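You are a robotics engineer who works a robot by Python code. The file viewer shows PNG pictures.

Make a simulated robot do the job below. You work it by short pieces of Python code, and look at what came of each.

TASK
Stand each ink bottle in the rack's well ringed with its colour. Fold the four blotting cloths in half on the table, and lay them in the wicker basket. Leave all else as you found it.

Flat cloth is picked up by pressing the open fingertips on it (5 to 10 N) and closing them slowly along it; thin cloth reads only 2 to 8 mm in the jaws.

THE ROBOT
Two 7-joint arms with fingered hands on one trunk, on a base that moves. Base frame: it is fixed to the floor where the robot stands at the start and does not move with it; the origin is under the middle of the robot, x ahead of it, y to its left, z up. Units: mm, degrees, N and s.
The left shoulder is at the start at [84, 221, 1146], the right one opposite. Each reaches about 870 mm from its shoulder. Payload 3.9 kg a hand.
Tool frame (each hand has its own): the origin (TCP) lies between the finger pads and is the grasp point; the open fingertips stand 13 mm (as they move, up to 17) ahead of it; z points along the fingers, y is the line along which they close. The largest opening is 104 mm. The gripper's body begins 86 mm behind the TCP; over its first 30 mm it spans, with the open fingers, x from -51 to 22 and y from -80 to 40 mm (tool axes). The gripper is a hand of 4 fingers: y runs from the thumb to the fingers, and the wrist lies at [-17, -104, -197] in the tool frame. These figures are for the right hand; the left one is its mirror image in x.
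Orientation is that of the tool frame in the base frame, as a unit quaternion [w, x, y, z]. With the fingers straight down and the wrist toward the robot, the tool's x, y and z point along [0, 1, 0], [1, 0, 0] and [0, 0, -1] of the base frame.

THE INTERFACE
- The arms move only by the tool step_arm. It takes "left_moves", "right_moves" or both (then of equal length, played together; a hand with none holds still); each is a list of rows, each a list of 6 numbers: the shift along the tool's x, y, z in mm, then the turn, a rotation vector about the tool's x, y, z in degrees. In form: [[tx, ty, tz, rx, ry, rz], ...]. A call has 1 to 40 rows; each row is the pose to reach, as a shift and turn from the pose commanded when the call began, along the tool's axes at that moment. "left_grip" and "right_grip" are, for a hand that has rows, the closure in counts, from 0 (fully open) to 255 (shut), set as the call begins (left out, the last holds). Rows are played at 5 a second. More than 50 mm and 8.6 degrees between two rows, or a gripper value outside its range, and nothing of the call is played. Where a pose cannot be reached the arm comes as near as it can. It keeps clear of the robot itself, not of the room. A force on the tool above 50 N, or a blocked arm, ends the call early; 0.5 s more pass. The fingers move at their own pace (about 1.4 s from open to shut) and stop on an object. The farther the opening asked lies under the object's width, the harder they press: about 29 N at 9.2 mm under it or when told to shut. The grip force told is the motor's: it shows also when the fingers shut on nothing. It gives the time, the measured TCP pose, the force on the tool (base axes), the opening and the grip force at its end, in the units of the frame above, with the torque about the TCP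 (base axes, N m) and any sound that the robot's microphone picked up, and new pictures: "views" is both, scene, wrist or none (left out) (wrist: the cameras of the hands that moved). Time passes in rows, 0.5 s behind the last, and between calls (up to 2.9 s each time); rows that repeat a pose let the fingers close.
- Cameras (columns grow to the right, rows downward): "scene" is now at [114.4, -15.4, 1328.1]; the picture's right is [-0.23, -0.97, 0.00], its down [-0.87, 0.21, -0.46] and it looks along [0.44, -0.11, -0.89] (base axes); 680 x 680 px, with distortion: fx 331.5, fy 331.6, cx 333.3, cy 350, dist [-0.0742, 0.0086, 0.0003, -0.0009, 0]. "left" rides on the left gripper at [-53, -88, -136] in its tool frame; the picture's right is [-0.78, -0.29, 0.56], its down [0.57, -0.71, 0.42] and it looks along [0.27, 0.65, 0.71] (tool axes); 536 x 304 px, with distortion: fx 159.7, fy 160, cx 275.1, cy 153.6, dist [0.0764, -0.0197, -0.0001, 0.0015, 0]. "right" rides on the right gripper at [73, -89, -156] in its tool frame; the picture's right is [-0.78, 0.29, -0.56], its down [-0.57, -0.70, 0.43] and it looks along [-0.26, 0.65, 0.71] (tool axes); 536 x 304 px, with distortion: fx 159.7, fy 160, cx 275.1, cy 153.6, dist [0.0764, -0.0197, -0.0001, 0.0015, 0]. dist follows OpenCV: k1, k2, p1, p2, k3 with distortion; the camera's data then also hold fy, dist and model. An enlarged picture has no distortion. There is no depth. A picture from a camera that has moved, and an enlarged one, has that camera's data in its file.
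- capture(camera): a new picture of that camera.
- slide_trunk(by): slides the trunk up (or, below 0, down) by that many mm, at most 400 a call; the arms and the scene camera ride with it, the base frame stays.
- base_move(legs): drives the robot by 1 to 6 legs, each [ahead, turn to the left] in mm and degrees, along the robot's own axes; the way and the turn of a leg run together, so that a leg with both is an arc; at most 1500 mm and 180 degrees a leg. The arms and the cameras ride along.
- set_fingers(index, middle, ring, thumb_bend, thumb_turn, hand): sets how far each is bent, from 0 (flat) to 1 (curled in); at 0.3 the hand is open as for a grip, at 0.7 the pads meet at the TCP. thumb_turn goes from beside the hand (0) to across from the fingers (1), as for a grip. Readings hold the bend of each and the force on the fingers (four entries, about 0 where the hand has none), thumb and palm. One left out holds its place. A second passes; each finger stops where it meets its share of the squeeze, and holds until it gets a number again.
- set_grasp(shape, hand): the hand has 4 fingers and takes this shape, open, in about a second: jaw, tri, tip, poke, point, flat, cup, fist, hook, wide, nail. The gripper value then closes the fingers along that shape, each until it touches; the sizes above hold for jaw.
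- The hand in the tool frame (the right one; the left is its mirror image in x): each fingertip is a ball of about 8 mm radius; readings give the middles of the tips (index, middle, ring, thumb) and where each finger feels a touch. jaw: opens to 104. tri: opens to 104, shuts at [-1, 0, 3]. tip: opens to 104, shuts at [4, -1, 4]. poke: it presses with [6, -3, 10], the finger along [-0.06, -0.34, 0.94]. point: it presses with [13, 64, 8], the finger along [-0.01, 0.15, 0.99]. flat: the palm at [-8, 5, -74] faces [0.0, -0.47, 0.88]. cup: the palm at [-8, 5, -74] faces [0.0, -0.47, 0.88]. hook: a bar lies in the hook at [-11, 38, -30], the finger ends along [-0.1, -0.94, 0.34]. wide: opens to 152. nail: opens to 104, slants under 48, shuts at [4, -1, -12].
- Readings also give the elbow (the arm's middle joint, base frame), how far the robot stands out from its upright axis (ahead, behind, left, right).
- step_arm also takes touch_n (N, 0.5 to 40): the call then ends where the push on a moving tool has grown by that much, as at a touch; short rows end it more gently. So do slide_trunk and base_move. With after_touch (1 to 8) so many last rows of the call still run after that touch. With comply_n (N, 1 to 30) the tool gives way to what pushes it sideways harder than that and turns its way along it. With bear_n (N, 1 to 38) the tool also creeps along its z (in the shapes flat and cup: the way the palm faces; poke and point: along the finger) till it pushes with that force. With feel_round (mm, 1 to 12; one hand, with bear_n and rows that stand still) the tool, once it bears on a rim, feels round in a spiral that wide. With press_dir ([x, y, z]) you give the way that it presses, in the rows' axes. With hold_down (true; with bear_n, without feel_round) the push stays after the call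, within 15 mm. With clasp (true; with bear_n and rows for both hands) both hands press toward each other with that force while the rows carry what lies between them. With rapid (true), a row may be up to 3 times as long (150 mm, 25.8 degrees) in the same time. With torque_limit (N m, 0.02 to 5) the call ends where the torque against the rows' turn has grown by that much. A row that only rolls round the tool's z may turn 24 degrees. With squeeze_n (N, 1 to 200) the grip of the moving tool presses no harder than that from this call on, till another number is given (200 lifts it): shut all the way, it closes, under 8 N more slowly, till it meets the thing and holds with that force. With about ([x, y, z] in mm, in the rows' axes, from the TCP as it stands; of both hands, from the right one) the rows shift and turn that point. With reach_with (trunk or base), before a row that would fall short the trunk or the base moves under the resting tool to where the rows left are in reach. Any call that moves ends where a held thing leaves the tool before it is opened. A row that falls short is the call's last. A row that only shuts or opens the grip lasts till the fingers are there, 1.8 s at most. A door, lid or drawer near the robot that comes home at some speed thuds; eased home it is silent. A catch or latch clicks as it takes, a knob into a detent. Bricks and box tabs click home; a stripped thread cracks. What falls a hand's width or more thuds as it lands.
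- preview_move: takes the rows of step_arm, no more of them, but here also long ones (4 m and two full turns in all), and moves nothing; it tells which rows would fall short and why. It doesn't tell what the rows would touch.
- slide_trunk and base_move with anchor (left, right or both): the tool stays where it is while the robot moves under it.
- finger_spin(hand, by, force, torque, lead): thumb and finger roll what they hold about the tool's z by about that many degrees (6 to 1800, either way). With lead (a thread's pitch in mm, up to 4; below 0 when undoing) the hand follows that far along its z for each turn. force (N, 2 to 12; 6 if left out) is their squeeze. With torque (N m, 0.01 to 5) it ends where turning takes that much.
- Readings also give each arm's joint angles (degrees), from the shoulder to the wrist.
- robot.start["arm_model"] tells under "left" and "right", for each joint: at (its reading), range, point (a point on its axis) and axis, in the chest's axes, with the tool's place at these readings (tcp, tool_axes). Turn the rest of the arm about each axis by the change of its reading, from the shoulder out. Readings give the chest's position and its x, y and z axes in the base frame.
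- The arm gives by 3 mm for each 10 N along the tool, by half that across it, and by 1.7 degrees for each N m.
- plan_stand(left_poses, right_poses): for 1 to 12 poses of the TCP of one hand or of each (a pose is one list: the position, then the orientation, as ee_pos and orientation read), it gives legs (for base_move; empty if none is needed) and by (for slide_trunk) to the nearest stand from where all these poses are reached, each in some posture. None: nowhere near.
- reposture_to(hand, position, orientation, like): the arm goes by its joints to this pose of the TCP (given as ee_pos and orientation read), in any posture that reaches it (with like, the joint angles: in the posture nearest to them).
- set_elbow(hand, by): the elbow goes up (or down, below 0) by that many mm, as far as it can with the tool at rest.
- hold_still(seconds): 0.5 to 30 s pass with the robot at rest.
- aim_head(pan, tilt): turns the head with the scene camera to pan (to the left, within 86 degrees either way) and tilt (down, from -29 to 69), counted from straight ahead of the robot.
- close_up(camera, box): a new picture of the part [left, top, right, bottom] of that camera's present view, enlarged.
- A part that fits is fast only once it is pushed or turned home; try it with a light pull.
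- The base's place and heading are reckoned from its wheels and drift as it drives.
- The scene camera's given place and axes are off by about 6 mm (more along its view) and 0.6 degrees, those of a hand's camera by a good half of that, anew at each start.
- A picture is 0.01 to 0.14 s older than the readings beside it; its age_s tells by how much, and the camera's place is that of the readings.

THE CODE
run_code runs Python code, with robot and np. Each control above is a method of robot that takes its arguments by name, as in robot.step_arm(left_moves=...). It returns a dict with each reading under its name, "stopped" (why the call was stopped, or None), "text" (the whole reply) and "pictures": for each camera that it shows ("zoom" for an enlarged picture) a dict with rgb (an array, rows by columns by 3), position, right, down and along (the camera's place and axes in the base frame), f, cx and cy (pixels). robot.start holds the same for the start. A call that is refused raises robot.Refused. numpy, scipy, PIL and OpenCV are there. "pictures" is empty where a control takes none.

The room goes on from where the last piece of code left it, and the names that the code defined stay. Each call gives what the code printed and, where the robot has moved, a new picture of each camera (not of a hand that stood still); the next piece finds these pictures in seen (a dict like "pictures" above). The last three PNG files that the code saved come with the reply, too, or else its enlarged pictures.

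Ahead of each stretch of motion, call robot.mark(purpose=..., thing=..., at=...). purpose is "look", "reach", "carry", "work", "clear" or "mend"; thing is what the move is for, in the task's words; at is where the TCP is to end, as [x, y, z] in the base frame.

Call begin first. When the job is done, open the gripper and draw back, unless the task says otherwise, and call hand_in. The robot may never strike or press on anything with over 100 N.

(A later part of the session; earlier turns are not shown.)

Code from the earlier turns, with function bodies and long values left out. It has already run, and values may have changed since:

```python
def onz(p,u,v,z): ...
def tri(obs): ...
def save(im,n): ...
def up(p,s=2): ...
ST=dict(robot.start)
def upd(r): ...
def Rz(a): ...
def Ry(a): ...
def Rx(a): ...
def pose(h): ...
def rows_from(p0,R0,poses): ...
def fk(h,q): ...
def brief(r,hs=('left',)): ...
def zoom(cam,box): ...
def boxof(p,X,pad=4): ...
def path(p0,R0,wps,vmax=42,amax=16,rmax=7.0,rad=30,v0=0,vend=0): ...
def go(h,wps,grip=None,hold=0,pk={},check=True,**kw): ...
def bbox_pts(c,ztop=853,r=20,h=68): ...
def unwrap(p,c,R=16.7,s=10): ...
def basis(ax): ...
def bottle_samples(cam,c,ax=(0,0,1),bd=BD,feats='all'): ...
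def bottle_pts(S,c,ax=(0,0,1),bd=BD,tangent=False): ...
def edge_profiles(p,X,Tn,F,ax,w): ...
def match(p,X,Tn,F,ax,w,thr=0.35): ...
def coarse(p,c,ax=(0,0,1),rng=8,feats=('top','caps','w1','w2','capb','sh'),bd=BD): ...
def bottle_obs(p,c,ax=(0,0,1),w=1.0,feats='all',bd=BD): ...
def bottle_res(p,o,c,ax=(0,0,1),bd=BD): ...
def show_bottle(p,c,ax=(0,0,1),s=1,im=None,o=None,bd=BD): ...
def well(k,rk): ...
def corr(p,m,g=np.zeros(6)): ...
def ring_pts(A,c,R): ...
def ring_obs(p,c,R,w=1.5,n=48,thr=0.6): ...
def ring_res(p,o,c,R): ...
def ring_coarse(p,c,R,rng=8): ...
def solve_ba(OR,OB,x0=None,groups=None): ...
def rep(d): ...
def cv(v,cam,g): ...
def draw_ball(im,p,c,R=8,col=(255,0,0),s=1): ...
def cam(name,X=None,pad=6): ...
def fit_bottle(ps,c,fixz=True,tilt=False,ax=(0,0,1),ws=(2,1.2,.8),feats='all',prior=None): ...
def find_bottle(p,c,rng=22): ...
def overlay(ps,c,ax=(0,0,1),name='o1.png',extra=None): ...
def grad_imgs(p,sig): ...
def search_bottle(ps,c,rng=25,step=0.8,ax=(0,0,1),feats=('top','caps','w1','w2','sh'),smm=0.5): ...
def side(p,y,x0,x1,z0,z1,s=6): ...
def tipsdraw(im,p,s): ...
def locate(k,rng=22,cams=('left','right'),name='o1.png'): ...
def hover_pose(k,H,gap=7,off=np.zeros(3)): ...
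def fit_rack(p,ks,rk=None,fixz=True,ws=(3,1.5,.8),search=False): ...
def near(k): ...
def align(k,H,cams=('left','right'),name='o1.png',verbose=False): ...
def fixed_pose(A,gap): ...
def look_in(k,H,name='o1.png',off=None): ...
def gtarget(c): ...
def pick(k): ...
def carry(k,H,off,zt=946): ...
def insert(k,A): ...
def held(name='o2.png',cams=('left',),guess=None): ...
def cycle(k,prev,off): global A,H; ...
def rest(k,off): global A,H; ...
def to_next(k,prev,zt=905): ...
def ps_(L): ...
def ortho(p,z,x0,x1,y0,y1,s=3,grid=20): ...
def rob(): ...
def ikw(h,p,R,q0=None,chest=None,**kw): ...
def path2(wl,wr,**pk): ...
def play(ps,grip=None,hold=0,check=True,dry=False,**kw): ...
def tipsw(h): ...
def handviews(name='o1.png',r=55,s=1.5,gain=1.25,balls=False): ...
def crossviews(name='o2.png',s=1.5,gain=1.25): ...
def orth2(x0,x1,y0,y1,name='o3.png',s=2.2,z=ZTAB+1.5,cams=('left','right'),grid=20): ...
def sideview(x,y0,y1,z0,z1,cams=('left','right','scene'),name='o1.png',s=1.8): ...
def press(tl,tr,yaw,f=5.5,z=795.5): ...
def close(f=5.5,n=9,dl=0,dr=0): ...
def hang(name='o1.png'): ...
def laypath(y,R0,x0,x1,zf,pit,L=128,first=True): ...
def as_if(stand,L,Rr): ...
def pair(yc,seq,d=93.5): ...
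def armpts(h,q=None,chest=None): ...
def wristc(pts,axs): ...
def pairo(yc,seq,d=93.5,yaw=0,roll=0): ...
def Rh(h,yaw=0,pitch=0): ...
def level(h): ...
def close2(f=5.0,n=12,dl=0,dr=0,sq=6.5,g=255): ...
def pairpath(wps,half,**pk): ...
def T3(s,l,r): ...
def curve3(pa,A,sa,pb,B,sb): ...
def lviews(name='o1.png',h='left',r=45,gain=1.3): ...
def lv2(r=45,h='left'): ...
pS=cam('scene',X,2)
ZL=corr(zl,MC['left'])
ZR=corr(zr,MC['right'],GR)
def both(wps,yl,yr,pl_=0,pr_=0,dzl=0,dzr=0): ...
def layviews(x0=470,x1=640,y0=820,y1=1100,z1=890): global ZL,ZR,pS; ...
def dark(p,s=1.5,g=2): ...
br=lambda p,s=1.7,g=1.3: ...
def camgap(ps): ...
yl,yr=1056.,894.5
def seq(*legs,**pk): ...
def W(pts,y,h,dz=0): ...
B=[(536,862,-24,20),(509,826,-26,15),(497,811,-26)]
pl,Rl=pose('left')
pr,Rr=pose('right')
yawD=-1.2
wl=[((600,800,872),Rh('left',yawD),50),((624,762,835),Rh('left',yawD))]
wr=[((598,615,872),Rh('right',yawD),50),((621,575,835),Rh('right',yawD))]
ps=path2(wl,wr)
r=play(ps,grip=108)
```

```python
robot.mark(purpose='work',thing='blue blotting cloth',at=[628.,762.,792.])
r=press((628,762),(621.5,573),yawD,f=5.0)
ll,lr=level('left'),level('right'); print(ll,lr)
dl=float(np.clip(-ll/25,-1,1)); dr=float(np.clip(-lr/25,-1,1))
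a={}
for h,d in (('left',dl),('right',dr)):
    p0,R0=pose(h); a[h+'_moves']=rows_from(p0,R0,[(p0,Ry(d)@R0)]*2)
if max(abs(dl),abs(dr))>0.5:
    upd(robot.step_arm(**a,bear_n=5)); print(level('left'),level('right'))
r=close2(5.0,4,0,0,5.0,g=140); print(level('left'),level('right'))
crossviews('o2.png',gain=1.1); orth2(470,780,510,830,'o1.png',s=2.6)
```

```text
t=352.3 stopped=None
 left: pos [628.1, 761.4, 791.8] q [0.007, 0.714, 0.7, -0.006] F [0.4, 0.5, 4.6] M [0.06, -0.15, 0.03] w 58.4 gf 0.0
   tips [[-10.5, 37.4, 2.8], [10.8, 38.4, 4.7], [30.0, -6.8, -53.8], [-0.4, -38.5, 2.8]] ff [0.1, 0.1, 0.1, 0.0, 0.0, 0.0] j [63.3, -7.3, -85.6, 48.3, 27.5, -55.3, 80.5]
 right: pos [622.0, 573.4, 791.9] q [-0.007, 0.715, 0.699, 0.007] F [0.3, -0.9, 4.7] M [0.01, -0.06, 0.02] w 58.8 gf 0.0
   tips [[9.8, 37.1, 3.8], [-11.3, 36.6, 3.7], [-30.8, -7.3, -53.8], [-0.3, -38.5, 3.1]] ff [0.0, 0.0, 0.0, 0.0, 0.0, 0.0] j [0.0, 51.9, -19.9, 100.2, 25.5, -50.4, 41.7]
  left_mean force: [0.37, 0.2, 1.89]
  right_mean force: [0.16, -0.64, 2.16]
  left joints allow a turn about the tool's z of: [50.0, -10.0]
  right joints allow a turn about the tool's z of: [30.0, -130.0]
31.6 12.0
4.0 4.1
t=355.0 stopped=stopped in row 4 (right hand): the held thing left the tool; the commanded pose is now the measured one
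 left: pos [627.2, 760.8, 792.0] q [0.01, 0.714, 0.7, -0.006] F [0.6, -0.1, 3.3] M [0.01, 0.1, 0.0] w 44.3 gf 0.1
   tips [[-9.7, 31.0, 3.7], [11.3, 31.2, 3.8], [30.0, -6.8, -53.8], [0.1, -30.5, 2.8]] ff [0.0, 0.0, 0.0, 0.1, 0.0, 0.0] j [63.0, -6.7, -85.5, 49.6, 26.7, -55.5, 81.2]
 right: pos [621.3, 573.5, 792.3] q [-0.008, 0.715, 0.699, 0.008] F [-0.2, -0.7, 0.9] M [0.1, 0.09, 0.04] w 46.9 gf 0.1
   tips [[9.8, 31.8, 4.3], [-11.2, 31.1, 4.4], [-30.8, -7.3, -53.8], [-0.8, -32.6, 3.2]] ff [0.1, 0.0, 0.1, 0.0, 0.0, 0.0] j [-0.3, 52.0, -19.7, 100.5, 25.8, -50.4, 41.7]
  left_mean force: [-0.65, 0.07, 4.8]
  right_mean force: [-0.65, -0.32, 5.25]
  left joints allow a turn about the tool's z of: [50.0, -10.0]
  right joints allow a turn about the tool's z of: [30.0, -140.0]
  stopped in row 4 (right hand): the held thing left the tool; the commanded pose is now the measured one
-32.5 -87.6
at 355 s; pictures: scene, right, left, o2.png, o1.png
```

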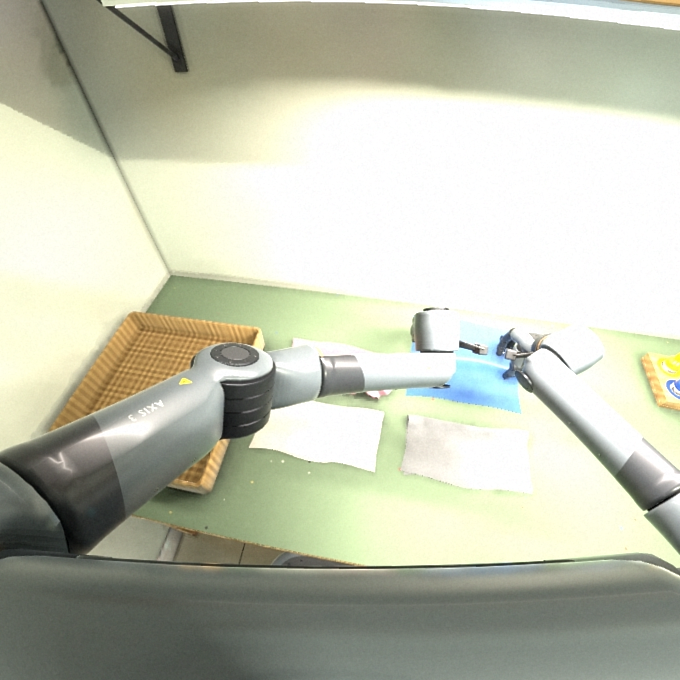

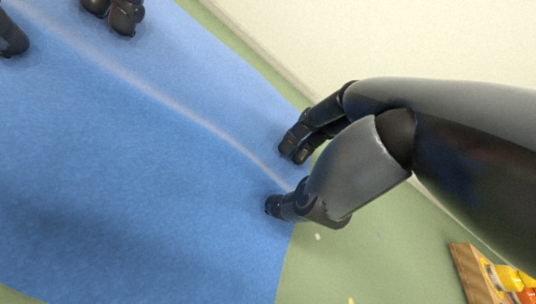

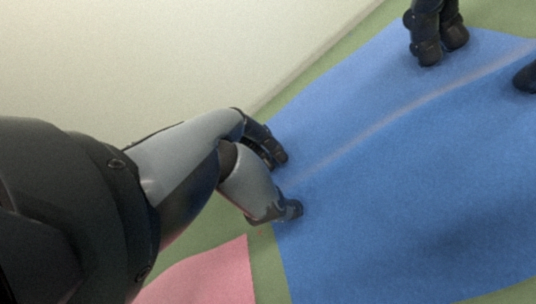

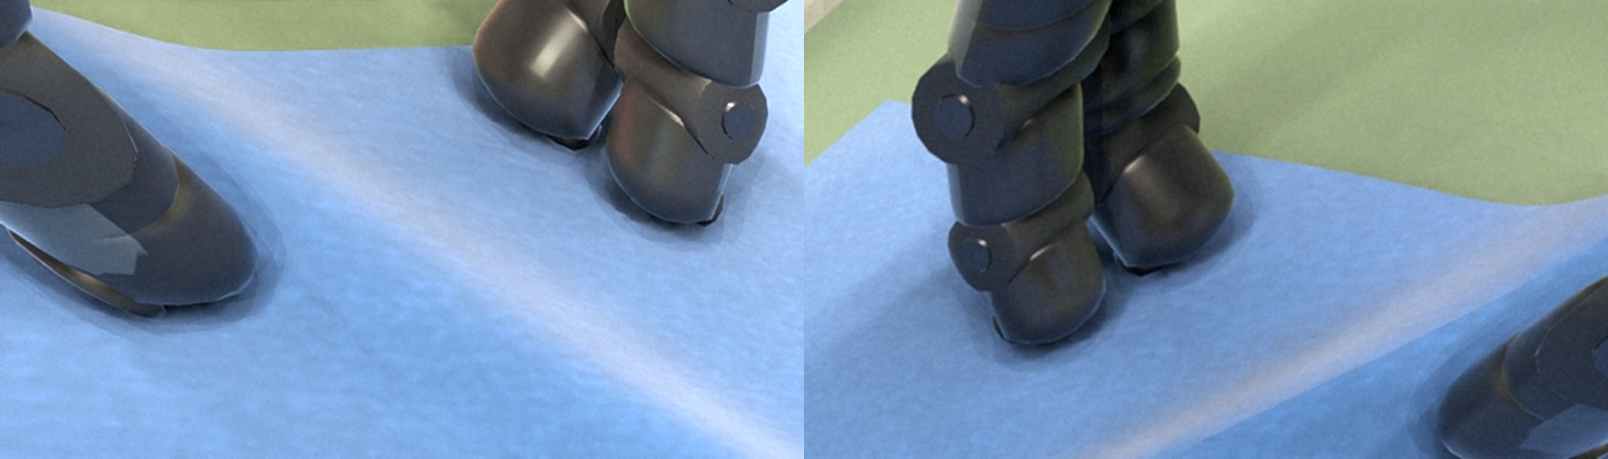

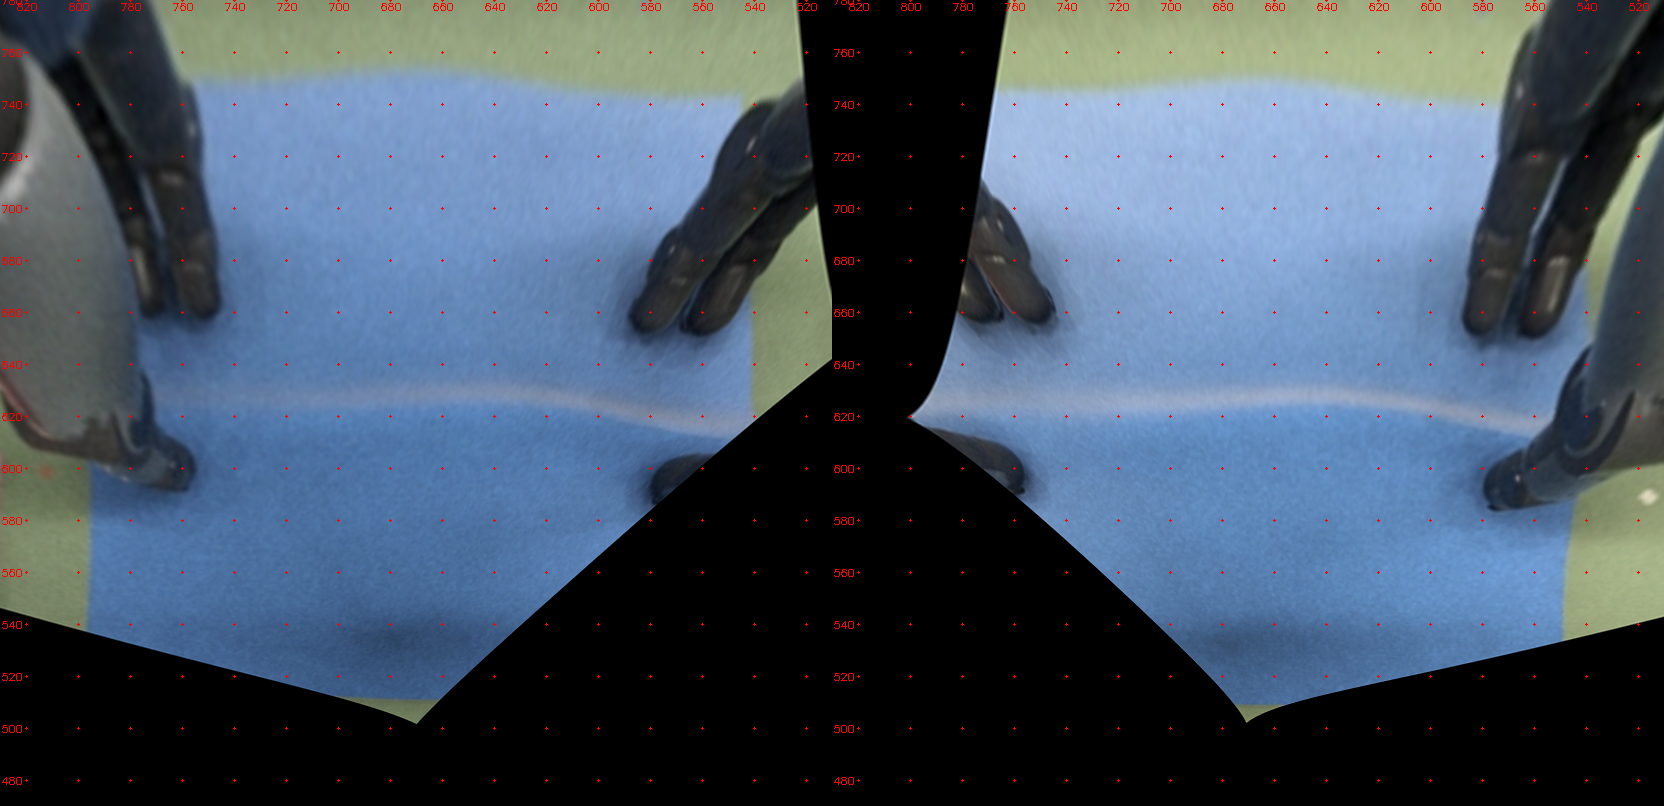

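```python
a={}
for h,d in (('left',0.6),('right',0.8)):
    p0,R0=pose(h); a[h+'_moves']=rows_from(p0,R0,[(p0,Ry(d)@R0)]*2)
upd(robot.step_arm(**a,bear_n=5)); print(level('left'),level('right'),ST['left_ft_force'],ST['right_ft_force'])
r=close2(5.0,10,0,0,7.0); print(level('left'),level('right'))
crossviews('o2.png',gain=1.1); orth2(470,780,510,830,'o1.png',s=2.6)
```

```text
-53.6 -70.7 [0.3, 0.0, 0.4] [0.5, -0.9, 1.5]
t=359.6 stopped=None
 left: pos [626.3, 761.2, 791.3] q [0.011, 0.714, 0.7, -0.005] F [-2.1, 0.2, 4.5] M [0.0, 0.1, -0.01] w 1.2 gf 7.0
   tips [[-7.0, -1.7, 3.4], [11.0, -4.3, 2.2], [30.7, -5.0, -65.4], [-0.2, -17.2, 2.3]] ff [0.0, 0.1, 0.0, 0.0, 0.4, 0.1] j [62.8, -6.9, -85.4, 49.2, 26.4, -55.3, 81.1]
 right: pos [621.0, 574.0, 792.3] q [-0.008, 0.715, 0.699, 0.009] F [-1.7, -0.2, 4.9] M [0.1, 0.16, 0.05] w 0.0 gf 7.1
   tips [[6.7, 2.3, 4.0], [-10.8, 1.0, 2.7], [-30.3, -4.7, -63.4], [0.3, -12.6, 3.5]] ff [0.0, 0.1, 0.0, 0.0, 0.0, 0.0] j [-0.2, 51.8, -19.7, 100.3, 25.6, -50.2, 41.7]
  left_mean force: [-1.11, -0.27, 4.62]
  left_touch: [None, None, None, [-4.0, -20.6, 12.5]]
  right_mean force: [-0.91, -0.35, 4.41]
  left joints allow a turn about the tool's z of: [50.0, -10.0]
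  right joints allow a turn about the tool's z of: [30.0, -140.0]
-16.6 -28.5
at 360 s; pictures: scene, right, left, o2.png, o1.png
```

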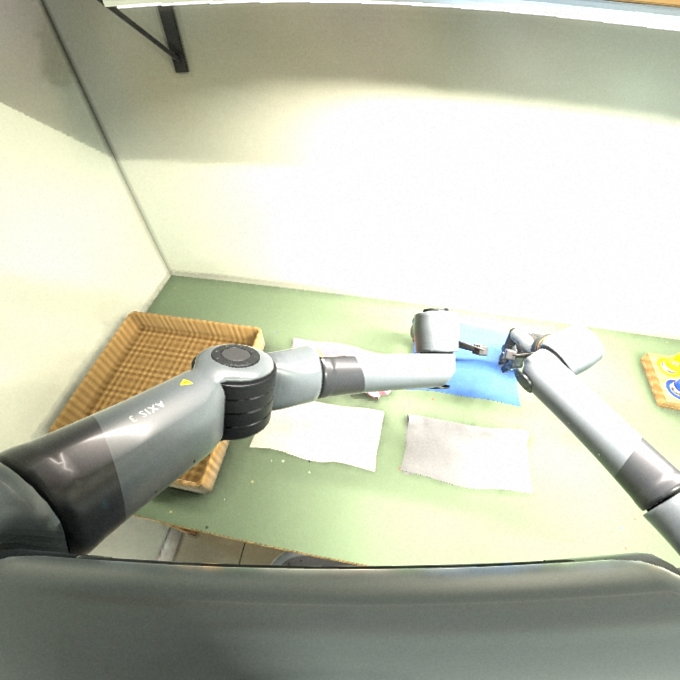

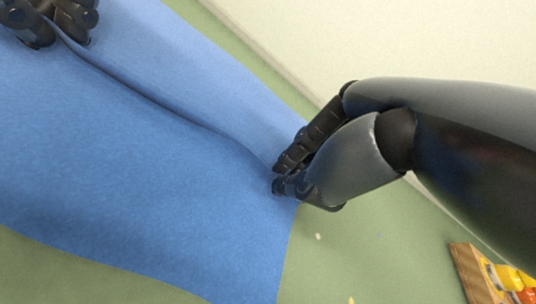

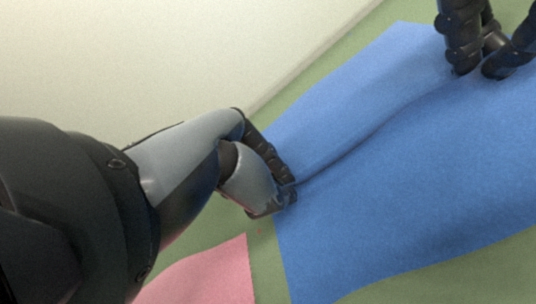

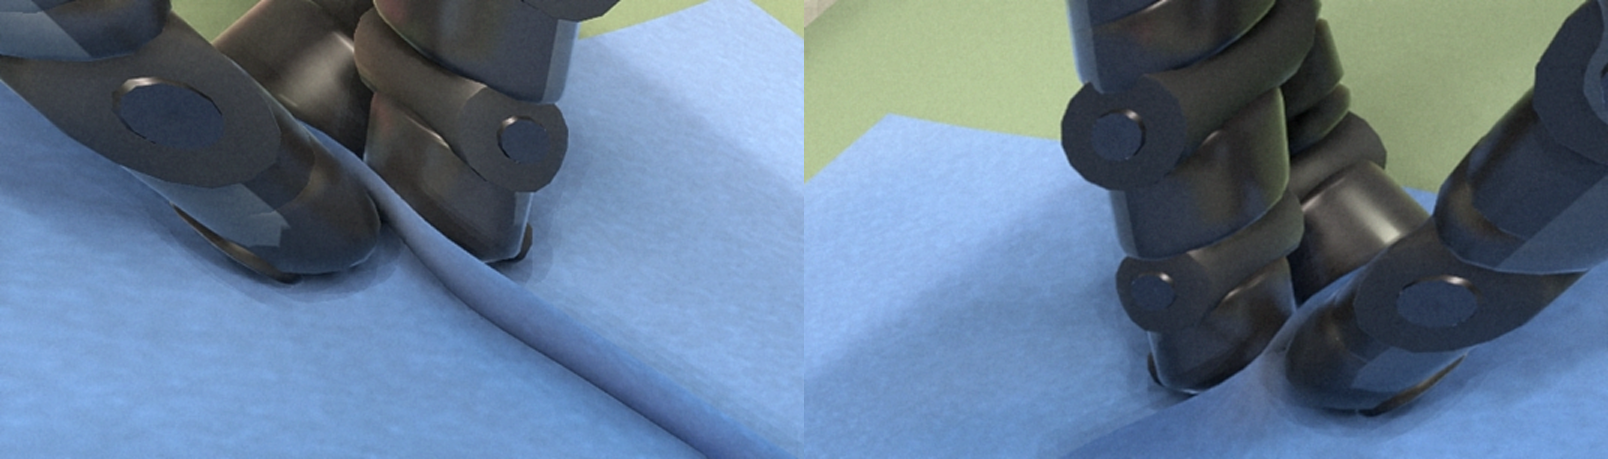

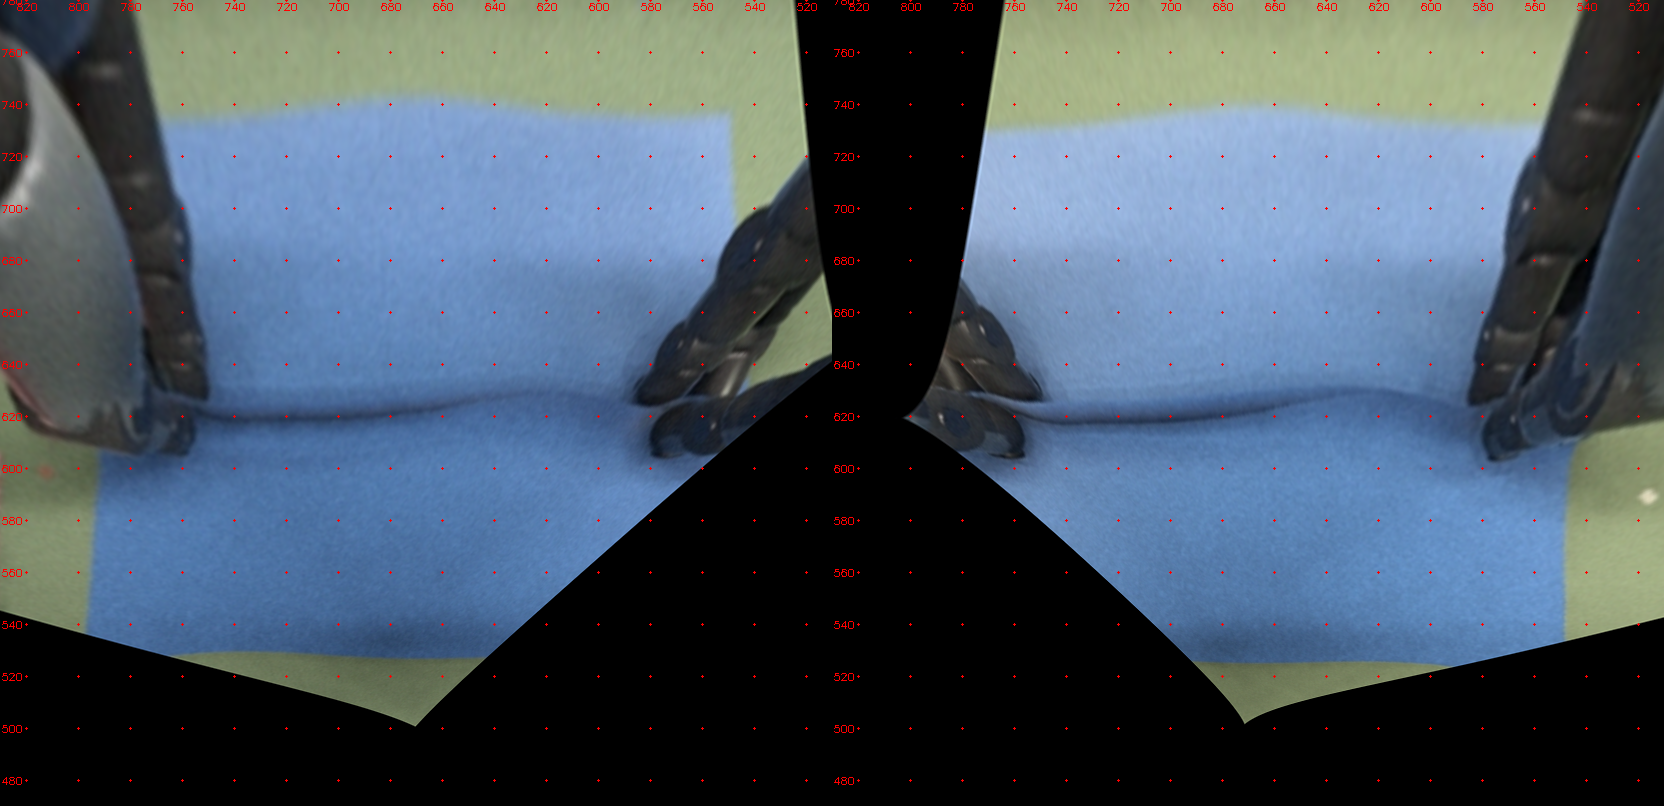

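```python
r=close2(4.0,2,0,0,20)
robot.mark(purpose='work',thing='blue blotting cloth',at=[600.,759.,945.])
ylD,yrD=759.5,575.5
wl=[((624,ylD,850),Rh('left',yawD),30),((600,ylD,945),Rh('left',yawD))]
wr=[((620,yrD,850),Rh('right',yawD),30),((597,yrD,945),Rh('right',yawD))]
ps=path2(wl,wr,vmax=18,amax=4,rmax=3)
print(len(ps['left']),camgap(ps),np.round([np.linalg.norm(a[0]-b[0]) for a,b in zip(ps['left'],ps['right'])]))
r=play(ps,hold=2); brief(r,('left','right'))
layviews(540,660,520,810,945)
```

```text
t=360.6 stopped=None
 left: pos [626.6, 760.9, 791.3] q [0.011, 0.714, 0.7, -0.005] F [-1.3, -0.6, 4.6] M [0.03, 0.12, 0.02] w 0.0 gf 20.0
   tips [[-7.0, -1.7, 3.4], [10.7, -4.7, 1.0], [30.2, -5.0, -63.9], [0.3, -16.3, 2.1]] ff [0.0, 0.0, 0.0, 0.0, 0.1, 0.1] j [62.8, -6.9, -85.4, 49.2, 26.4, -55.3, 81.2]
 right: pos [621.2, 574.4, 791.7] q [-0.007, 0.715, 0.699, 0.01] F [-1.4, 0.3, 3.6] M [0.11, 0.08, 0.03] w 0.0 gf 20.0
   tips [[6.7, 2.3, 4.0], [-11.4, -0.4, 2.6], [-30.3, -4.7, -63.4], [-0.3, -10.7, 2.9]] ff [0.0, 0.1, 0.0, 0.0, 0.0, 0.1] j [-0.2, 51.8, -19.7, 100.3, 25.6, -50.1, 41.7]
  left_mean force: [-1.39, -0.67, 4.49]
  right_mean force: [-1.54, 0.39, 4.26]
  left joints allow a turn about the tool's z of: [50.0, -10.0]
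  right joints allow a turn about the tool's z of: [30.0, -140.0]
14 68 [186. 186. 186. 185. 185. 184. 184. 184. 184. 184. 184. 184. 184. 184.]
t=364.1 stopped=None
 left: pos [601.7, 759.0, 941.8] q [0.006, 0.713, 0.701, -0.01] F [0.0, 0.0, -0.1] M [0.0, -0.01, 0.0] w 0.0 gf 20.3
   tips [[-7.3, -2.2, 1.6], [10.7, -4.7, 1.0], [30.1, -4.9, -64.8], [0.3, -16.3, 2.1]] ff [0.0, 0.0, 0.0, 0.0, 0.1, 0.1] j [79.7, 8.8, -83.3, 80.5, 41.9, -72.4, 86.8]
 right: pos [597.9, 574.3, 942.7] q [-0.01, 0.715, 0.699, 0.006] F [0.3, -0.6, -0.1] M [0.09, 0.03, 0.04] w 0.0 gf 19.5
   tips [[6.7, 2.3, 4.0], [-11.4, -0.4, 2.6], [-29.7, -5.5, -65.5], [-0.3, -10.7, 2.9]] ff [0.0, 0.0, 0.0, 0.0, 0.1, 0.1] j [-4.7, 64.0, -3.9, 121.3, 40.2, -67.4, 43.2]
  left_mean force: [-0.04, -0.14, -0.06]
  right_mean force: [0.28, -0.63, -0.12]
  left joints allow a turn about the tool's z of: [100.0, -40.0]
  right joints allow a turn about the tool's z of: [30.0, -210.0]
at 364 s; pictures: scene, right, left, o3.png, o1.png, o2.png
```

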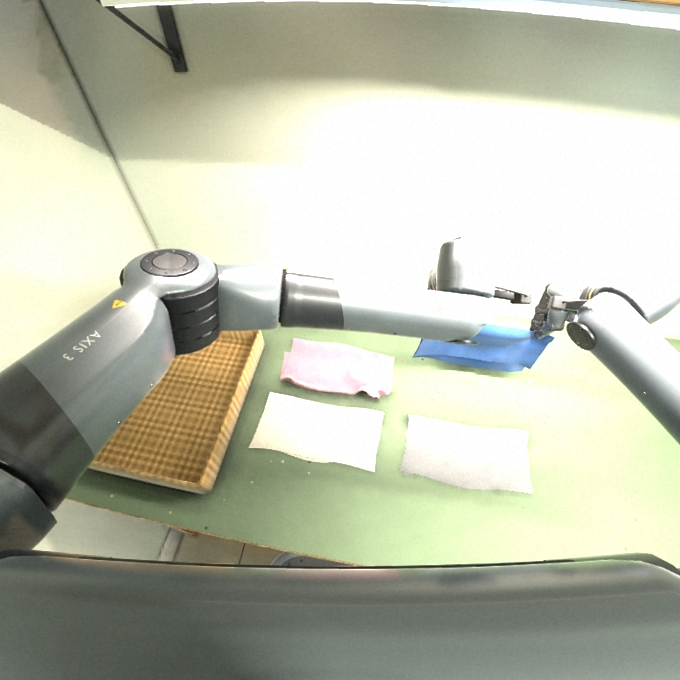

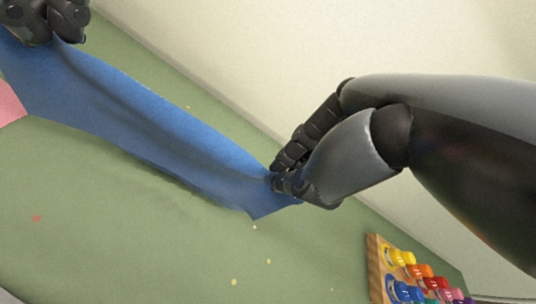

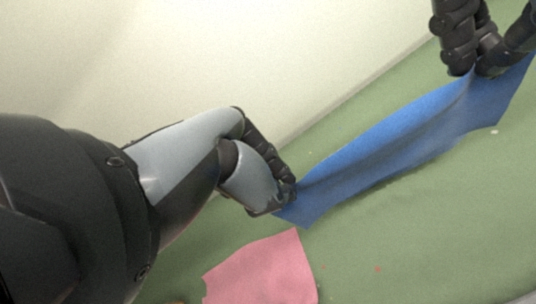

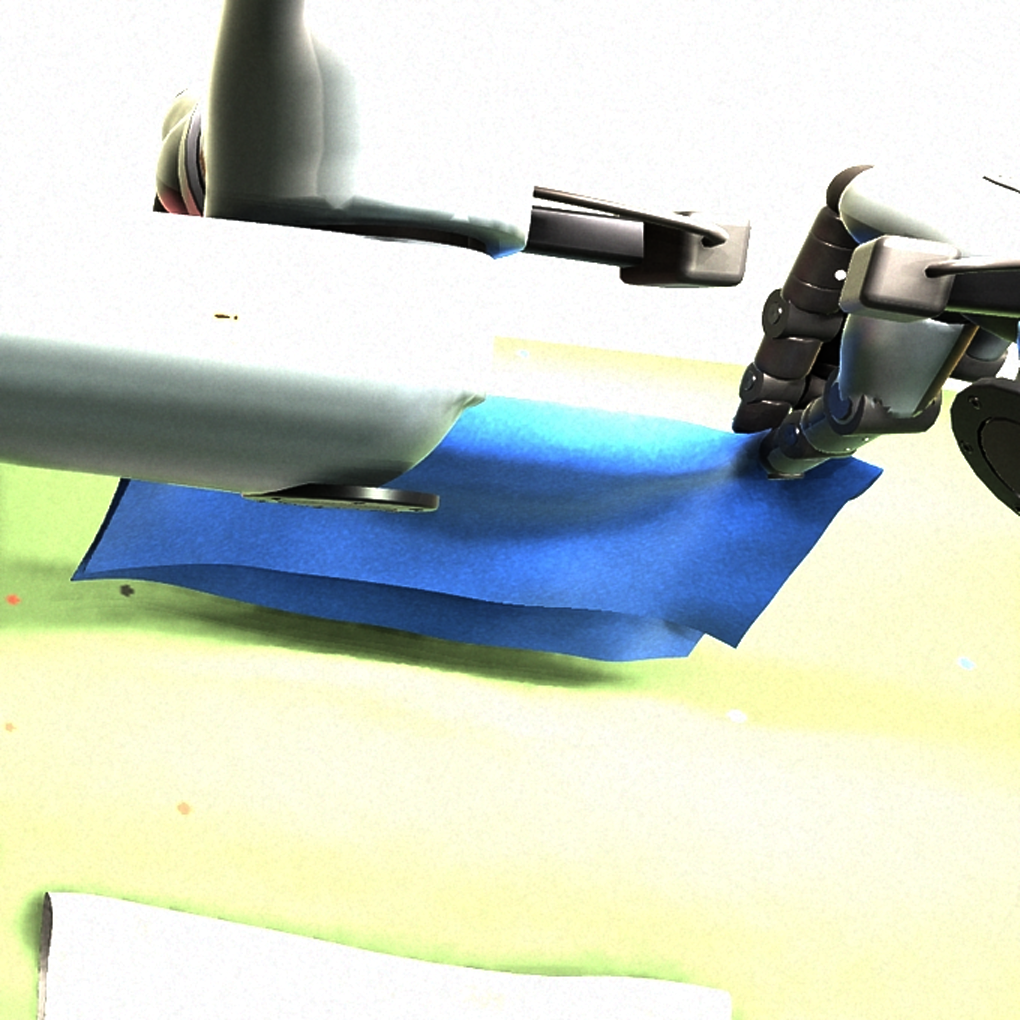

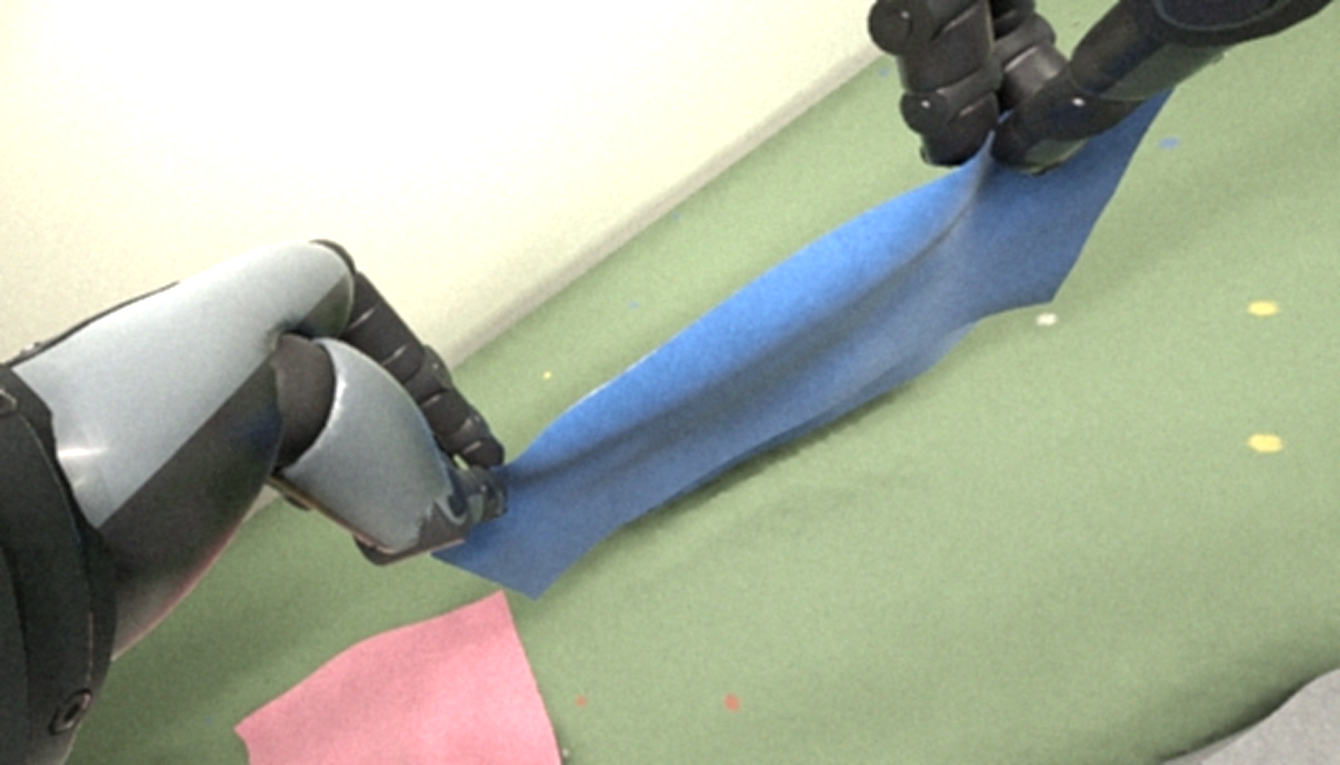

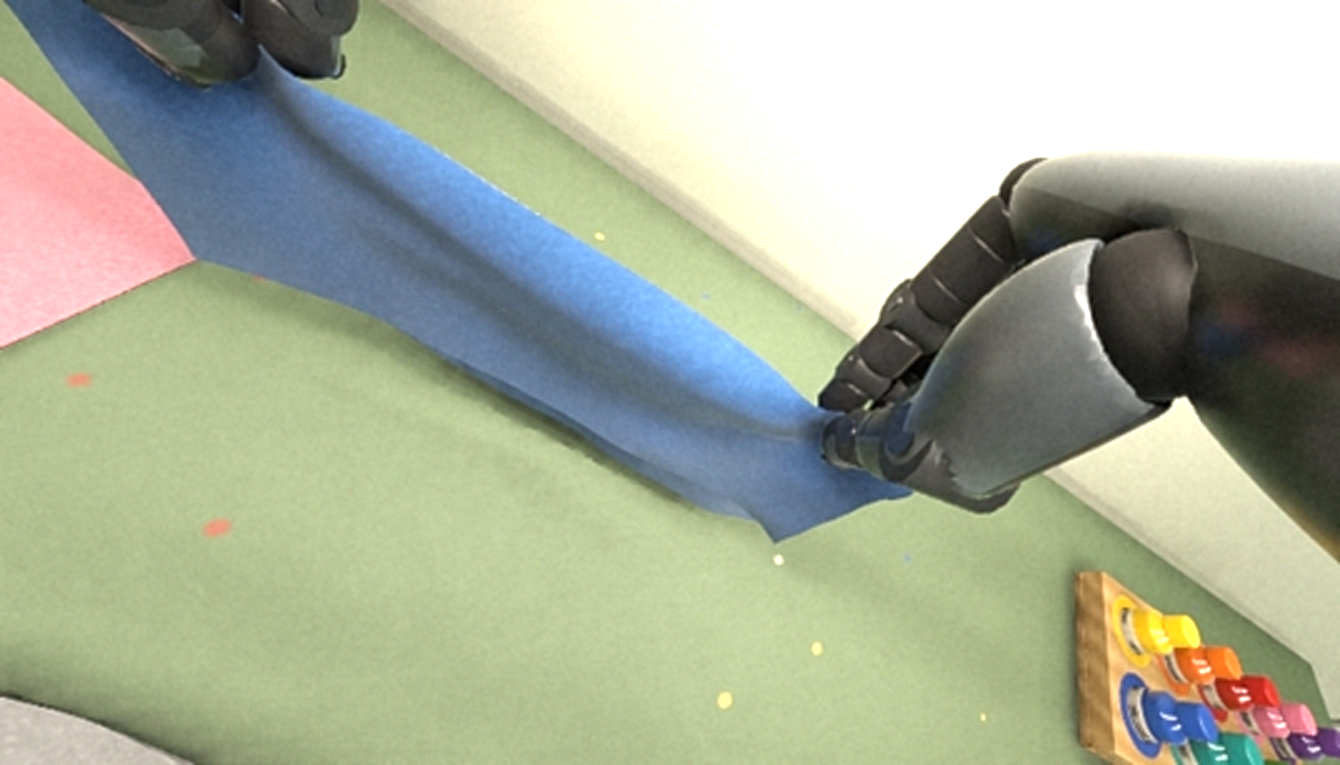

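```python
nS=[(71,580),(150,567),(230,565),(330,576),(450,592),(550,606),(640,613),(700,631),(737,648)]
nL=[(537,598),(580,555),(620,525),(700,478),(790,425),(880,375),(940,340),(980,320),(1053,300)]
print('near'); curve3(pS,nS,1.5,ZL,nL,2.5)
print('NL',tri([(pS,71/1.5,580/1.5),(ZL,537/2.5,598/2.5),(ZR,195/2.5,260/2.5)]))
print('NR',tri([(pS,737/1.5,648/1.5),(ZL,1053/2.5,300/2.5),(ZR,775/2.5,543/2.5)]))
print('FR',tri([(pS,688/1.5,657/1.5),(ZL,935/2.5,365/2.5),(ZR,712/2.5,513/2.5)]))
fS=[(200,593),(300,615),(400,632),(500,648),(600,660)]
fL=[(630,522),(700,487),(780,445),(850,412),(905,385),(935,365)]
print('far'); curve3(pS,fS,1.5,ZL,fL,2.5)
print(ST['left_elbow'],ST['right_elbow'],ST['chest position'])
```

```text
near
(71, 580) [583.3 793.5 816. ] [0.0, 0.0]
(150, 567) [586.8 764.2 827.3] [0.0, 0.0]
(230, 565) [588.4 734.1 833.5] [0.0, 0.0]
(330, 576) [588.4 695.7 835.1] [0.1, 0.1]
(450, 592) [589.6 648.9 833.5] [0.1, 0.1]
(550, 606) [589.1 610.8 833.6] [0.0, 0.0]
(640, 613) [588.  579.2 838.2] [0.0, 0.0]
(700, 631) [587.  554.8 833.2] [0.0, 0.0]
(737, 648) [581.9 541.8 832.2] [0.3, 0.3]
NL (array([576.44, 795.16, 826.55]), [0.8, 2.1, 1.6])
NR (array([580.43, 542.4 , 833.46]), [0.4, 0.9, 1.1])
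FR (array([579.5 , 574.09, 827.84]), [14.9, 11.2, 3.8])
far
(200, 593) [599.3 735.7 795.9] [1.4, 1.4]
(300, 615) [596.6 695.4 795.1] [0.0, 0.0]
(400, 632) [596.  654.5 793.7] [0.0, 0.0]
(500, 648) [592.4 616.  796.9] [0.0, 0.0]
(600, 660) [589.9 578.8 801.5] [0.0, 0.0]
[350.0, 1099.1, 1172.0] [177.1, 414.1, 1092.3] [15.2, 875.4, 1222.1]
at 364 s; pictures: none, as the robot has not moved
```

```python
robot.mark(purpose='work',thing='blue blotting cloth',at=[524.,759.,893.])
def W2(pts,y,h,dx=0,dz=0,yaw=0): return [((p[0]+dx,y,p[1]+dz),Rh(h,yaw,p[2]))+tuple(p[3:]) for p in pts]
A=[(545,943,4,20),(508,934,8)]
B=[(535,927,10,15),(562,910,10)]
C=[(528,902,10,6),(525,893,10)]
ps=seq(*[(W2(S,ylD,'left',0,2),W2(S,yrD,'right',0,0)) for S in (A,B,C)],vmax=15,amax=5,rmax=3)
print(len(ps['left']),camgap(ps))
r=play(ps,hold=1); brief(r,('left','right'))
layviews(470,600,520,810,890)
```

```text
23 68
t=369.3 stopped=None
 left: pos [524.4, 759.7, 896.2] q [-0.059, 0.704, 0.704, -0.07] F [0.1, 0.0, 0.3] M [0.01, 0.02, 0.01] w 0.0 gf 20.0
   tips [[-7.3, -2.2, 1.6], [10.7, -4.7, 1.0], [30.1, -4.9, -64.8], [-0.5, -14.5, 1.8]] ff [0.1, 0.0, 0.0, 0.0, 0.0, 0.1] j [74.5, 9.7, -84.1, 88.8, 46.1, -78.2, 90.2]
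 right: pos [525.2, 575.9, 892.6] q [-0.076, 0.705, 0.703, -0.054] F [0.2, -0.5, 0.0] M [0.07, 0.02, 0.02] w 0.0 gf 20.4
   tips [[6.7, 2.3, 4.0], [-11.4, -0.4, 2.6], [-29.7, -5.5, -65.5], [-0.3, -10.7, 2.9]] ff [0.0, 0.0, 0.1, 0.0, 0.1, 0.1] j [-14.6, 64.6, -2.4, 126.4, 44.4, -69.8, 42.3]
  left joints allow a turn about the tool's z of: [120.0, -50.0]
  right joints allow a turn about the tool's z of: [30.0, -210.0]
at 370 s; pictures: scene, right, left, o3.png, o1.png, o2.png
```

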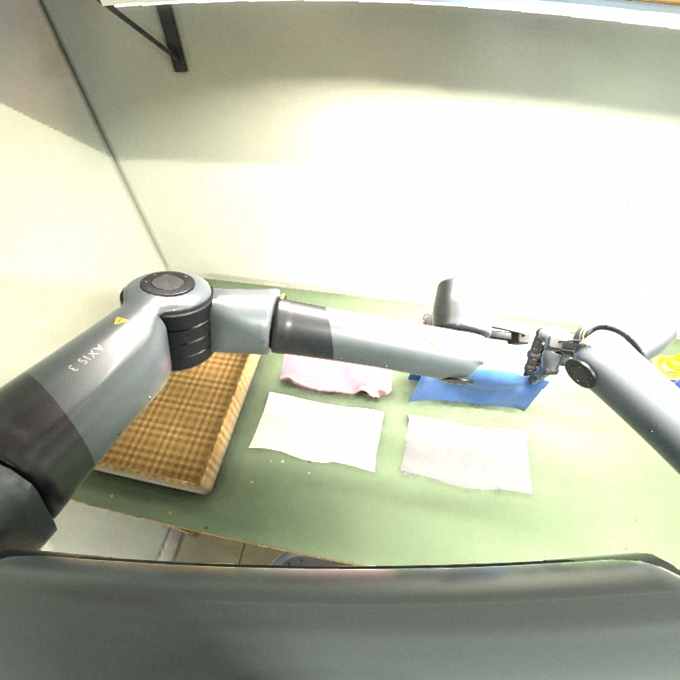

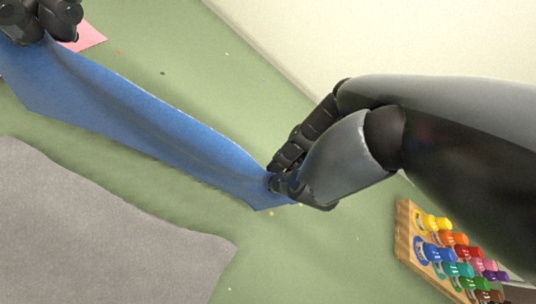

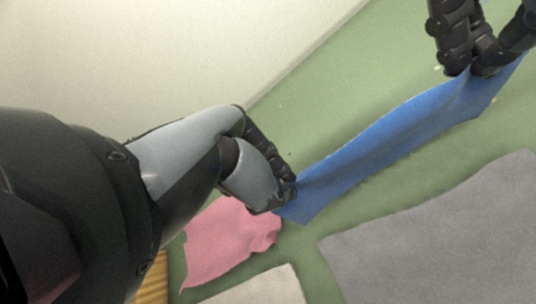

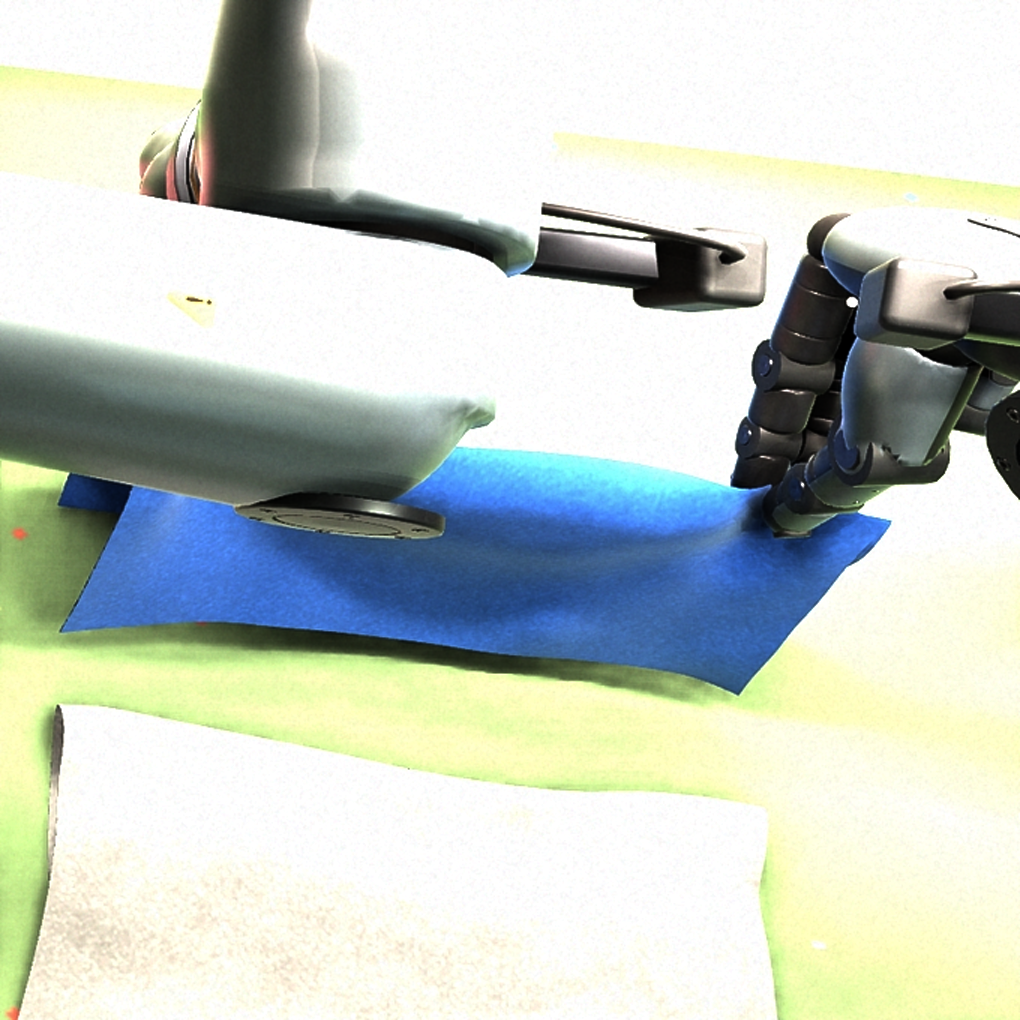

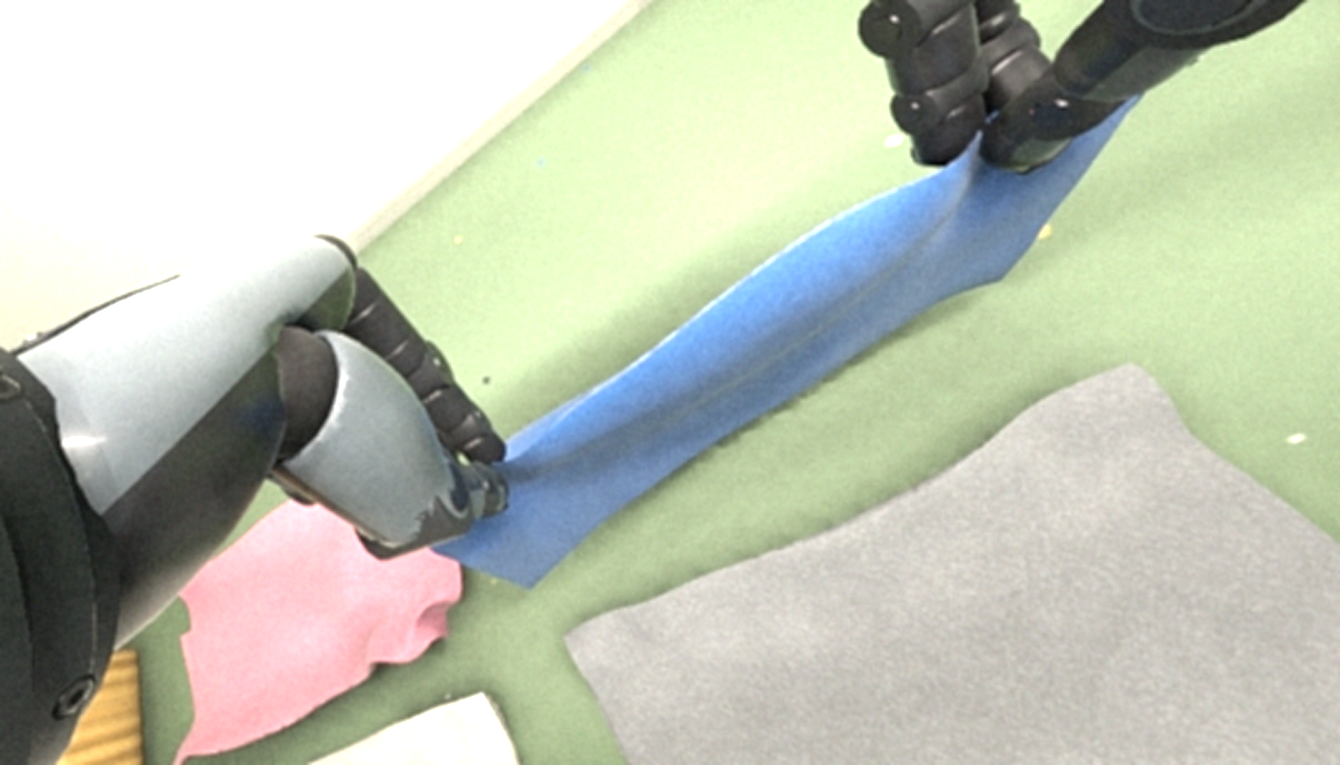

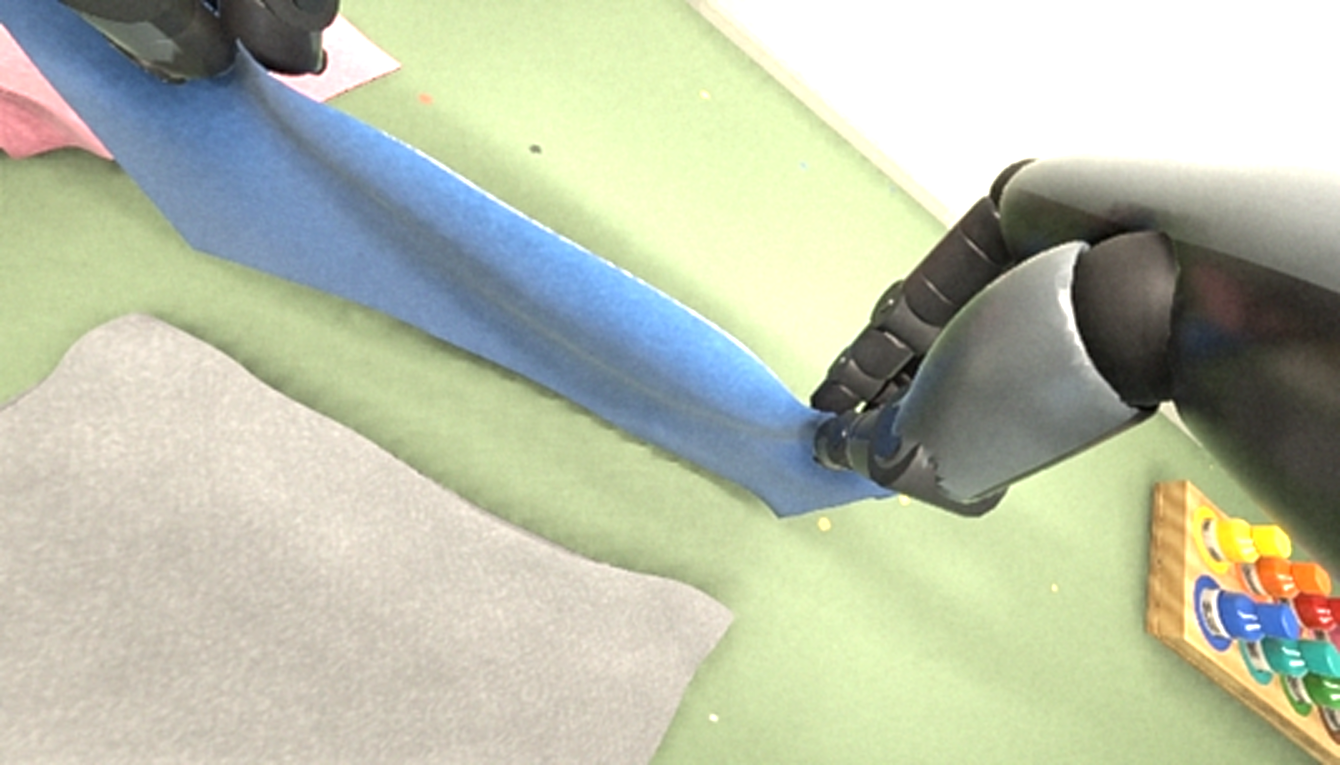

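```python
print('FL?',onz(pS,57/1.5,507/1.5,781),onz(pS,120/1.5,512/1.5,781))
print('NL',tri([(pS,60/1.5,632/1.5),(ZL,531/2.5,588/2.5),(ZR,192/2.5,247/2.5)]))
print('NR',tri([(pS,739/1.5,695/1.5),(ZL,1003/2.5,280/2.5),(ZR,779/2.5,517/2.5)]))
XL=np.array([(x,y,z) for x in (490,590) for y in (750,820) for z in (778,830)],float)
sL=cam('scene',XL,0); save(np.clip(up(sL,1.4)*1.0,0,255).astype(np.uint8),'o1.png')
XR=np.array([(x,y,z) for x in (490,590) for y in (520,590) for z in (778,900)],float)
sR=cam('scene',XR,0); save(up(sR,1.4),'o2.png')
```

```text
FL? [545.35 796.09 781.  ] [547.21 771.35 781.  ]
NL (array([483.68, 795.05, 793.38]), [0.7, 1.5, 0.9])
NR (array([504.31, 544.65, 783.09]), [0.3, 0.7, 0.8])
at 370 s; pictures: o1.png, o2.png
```

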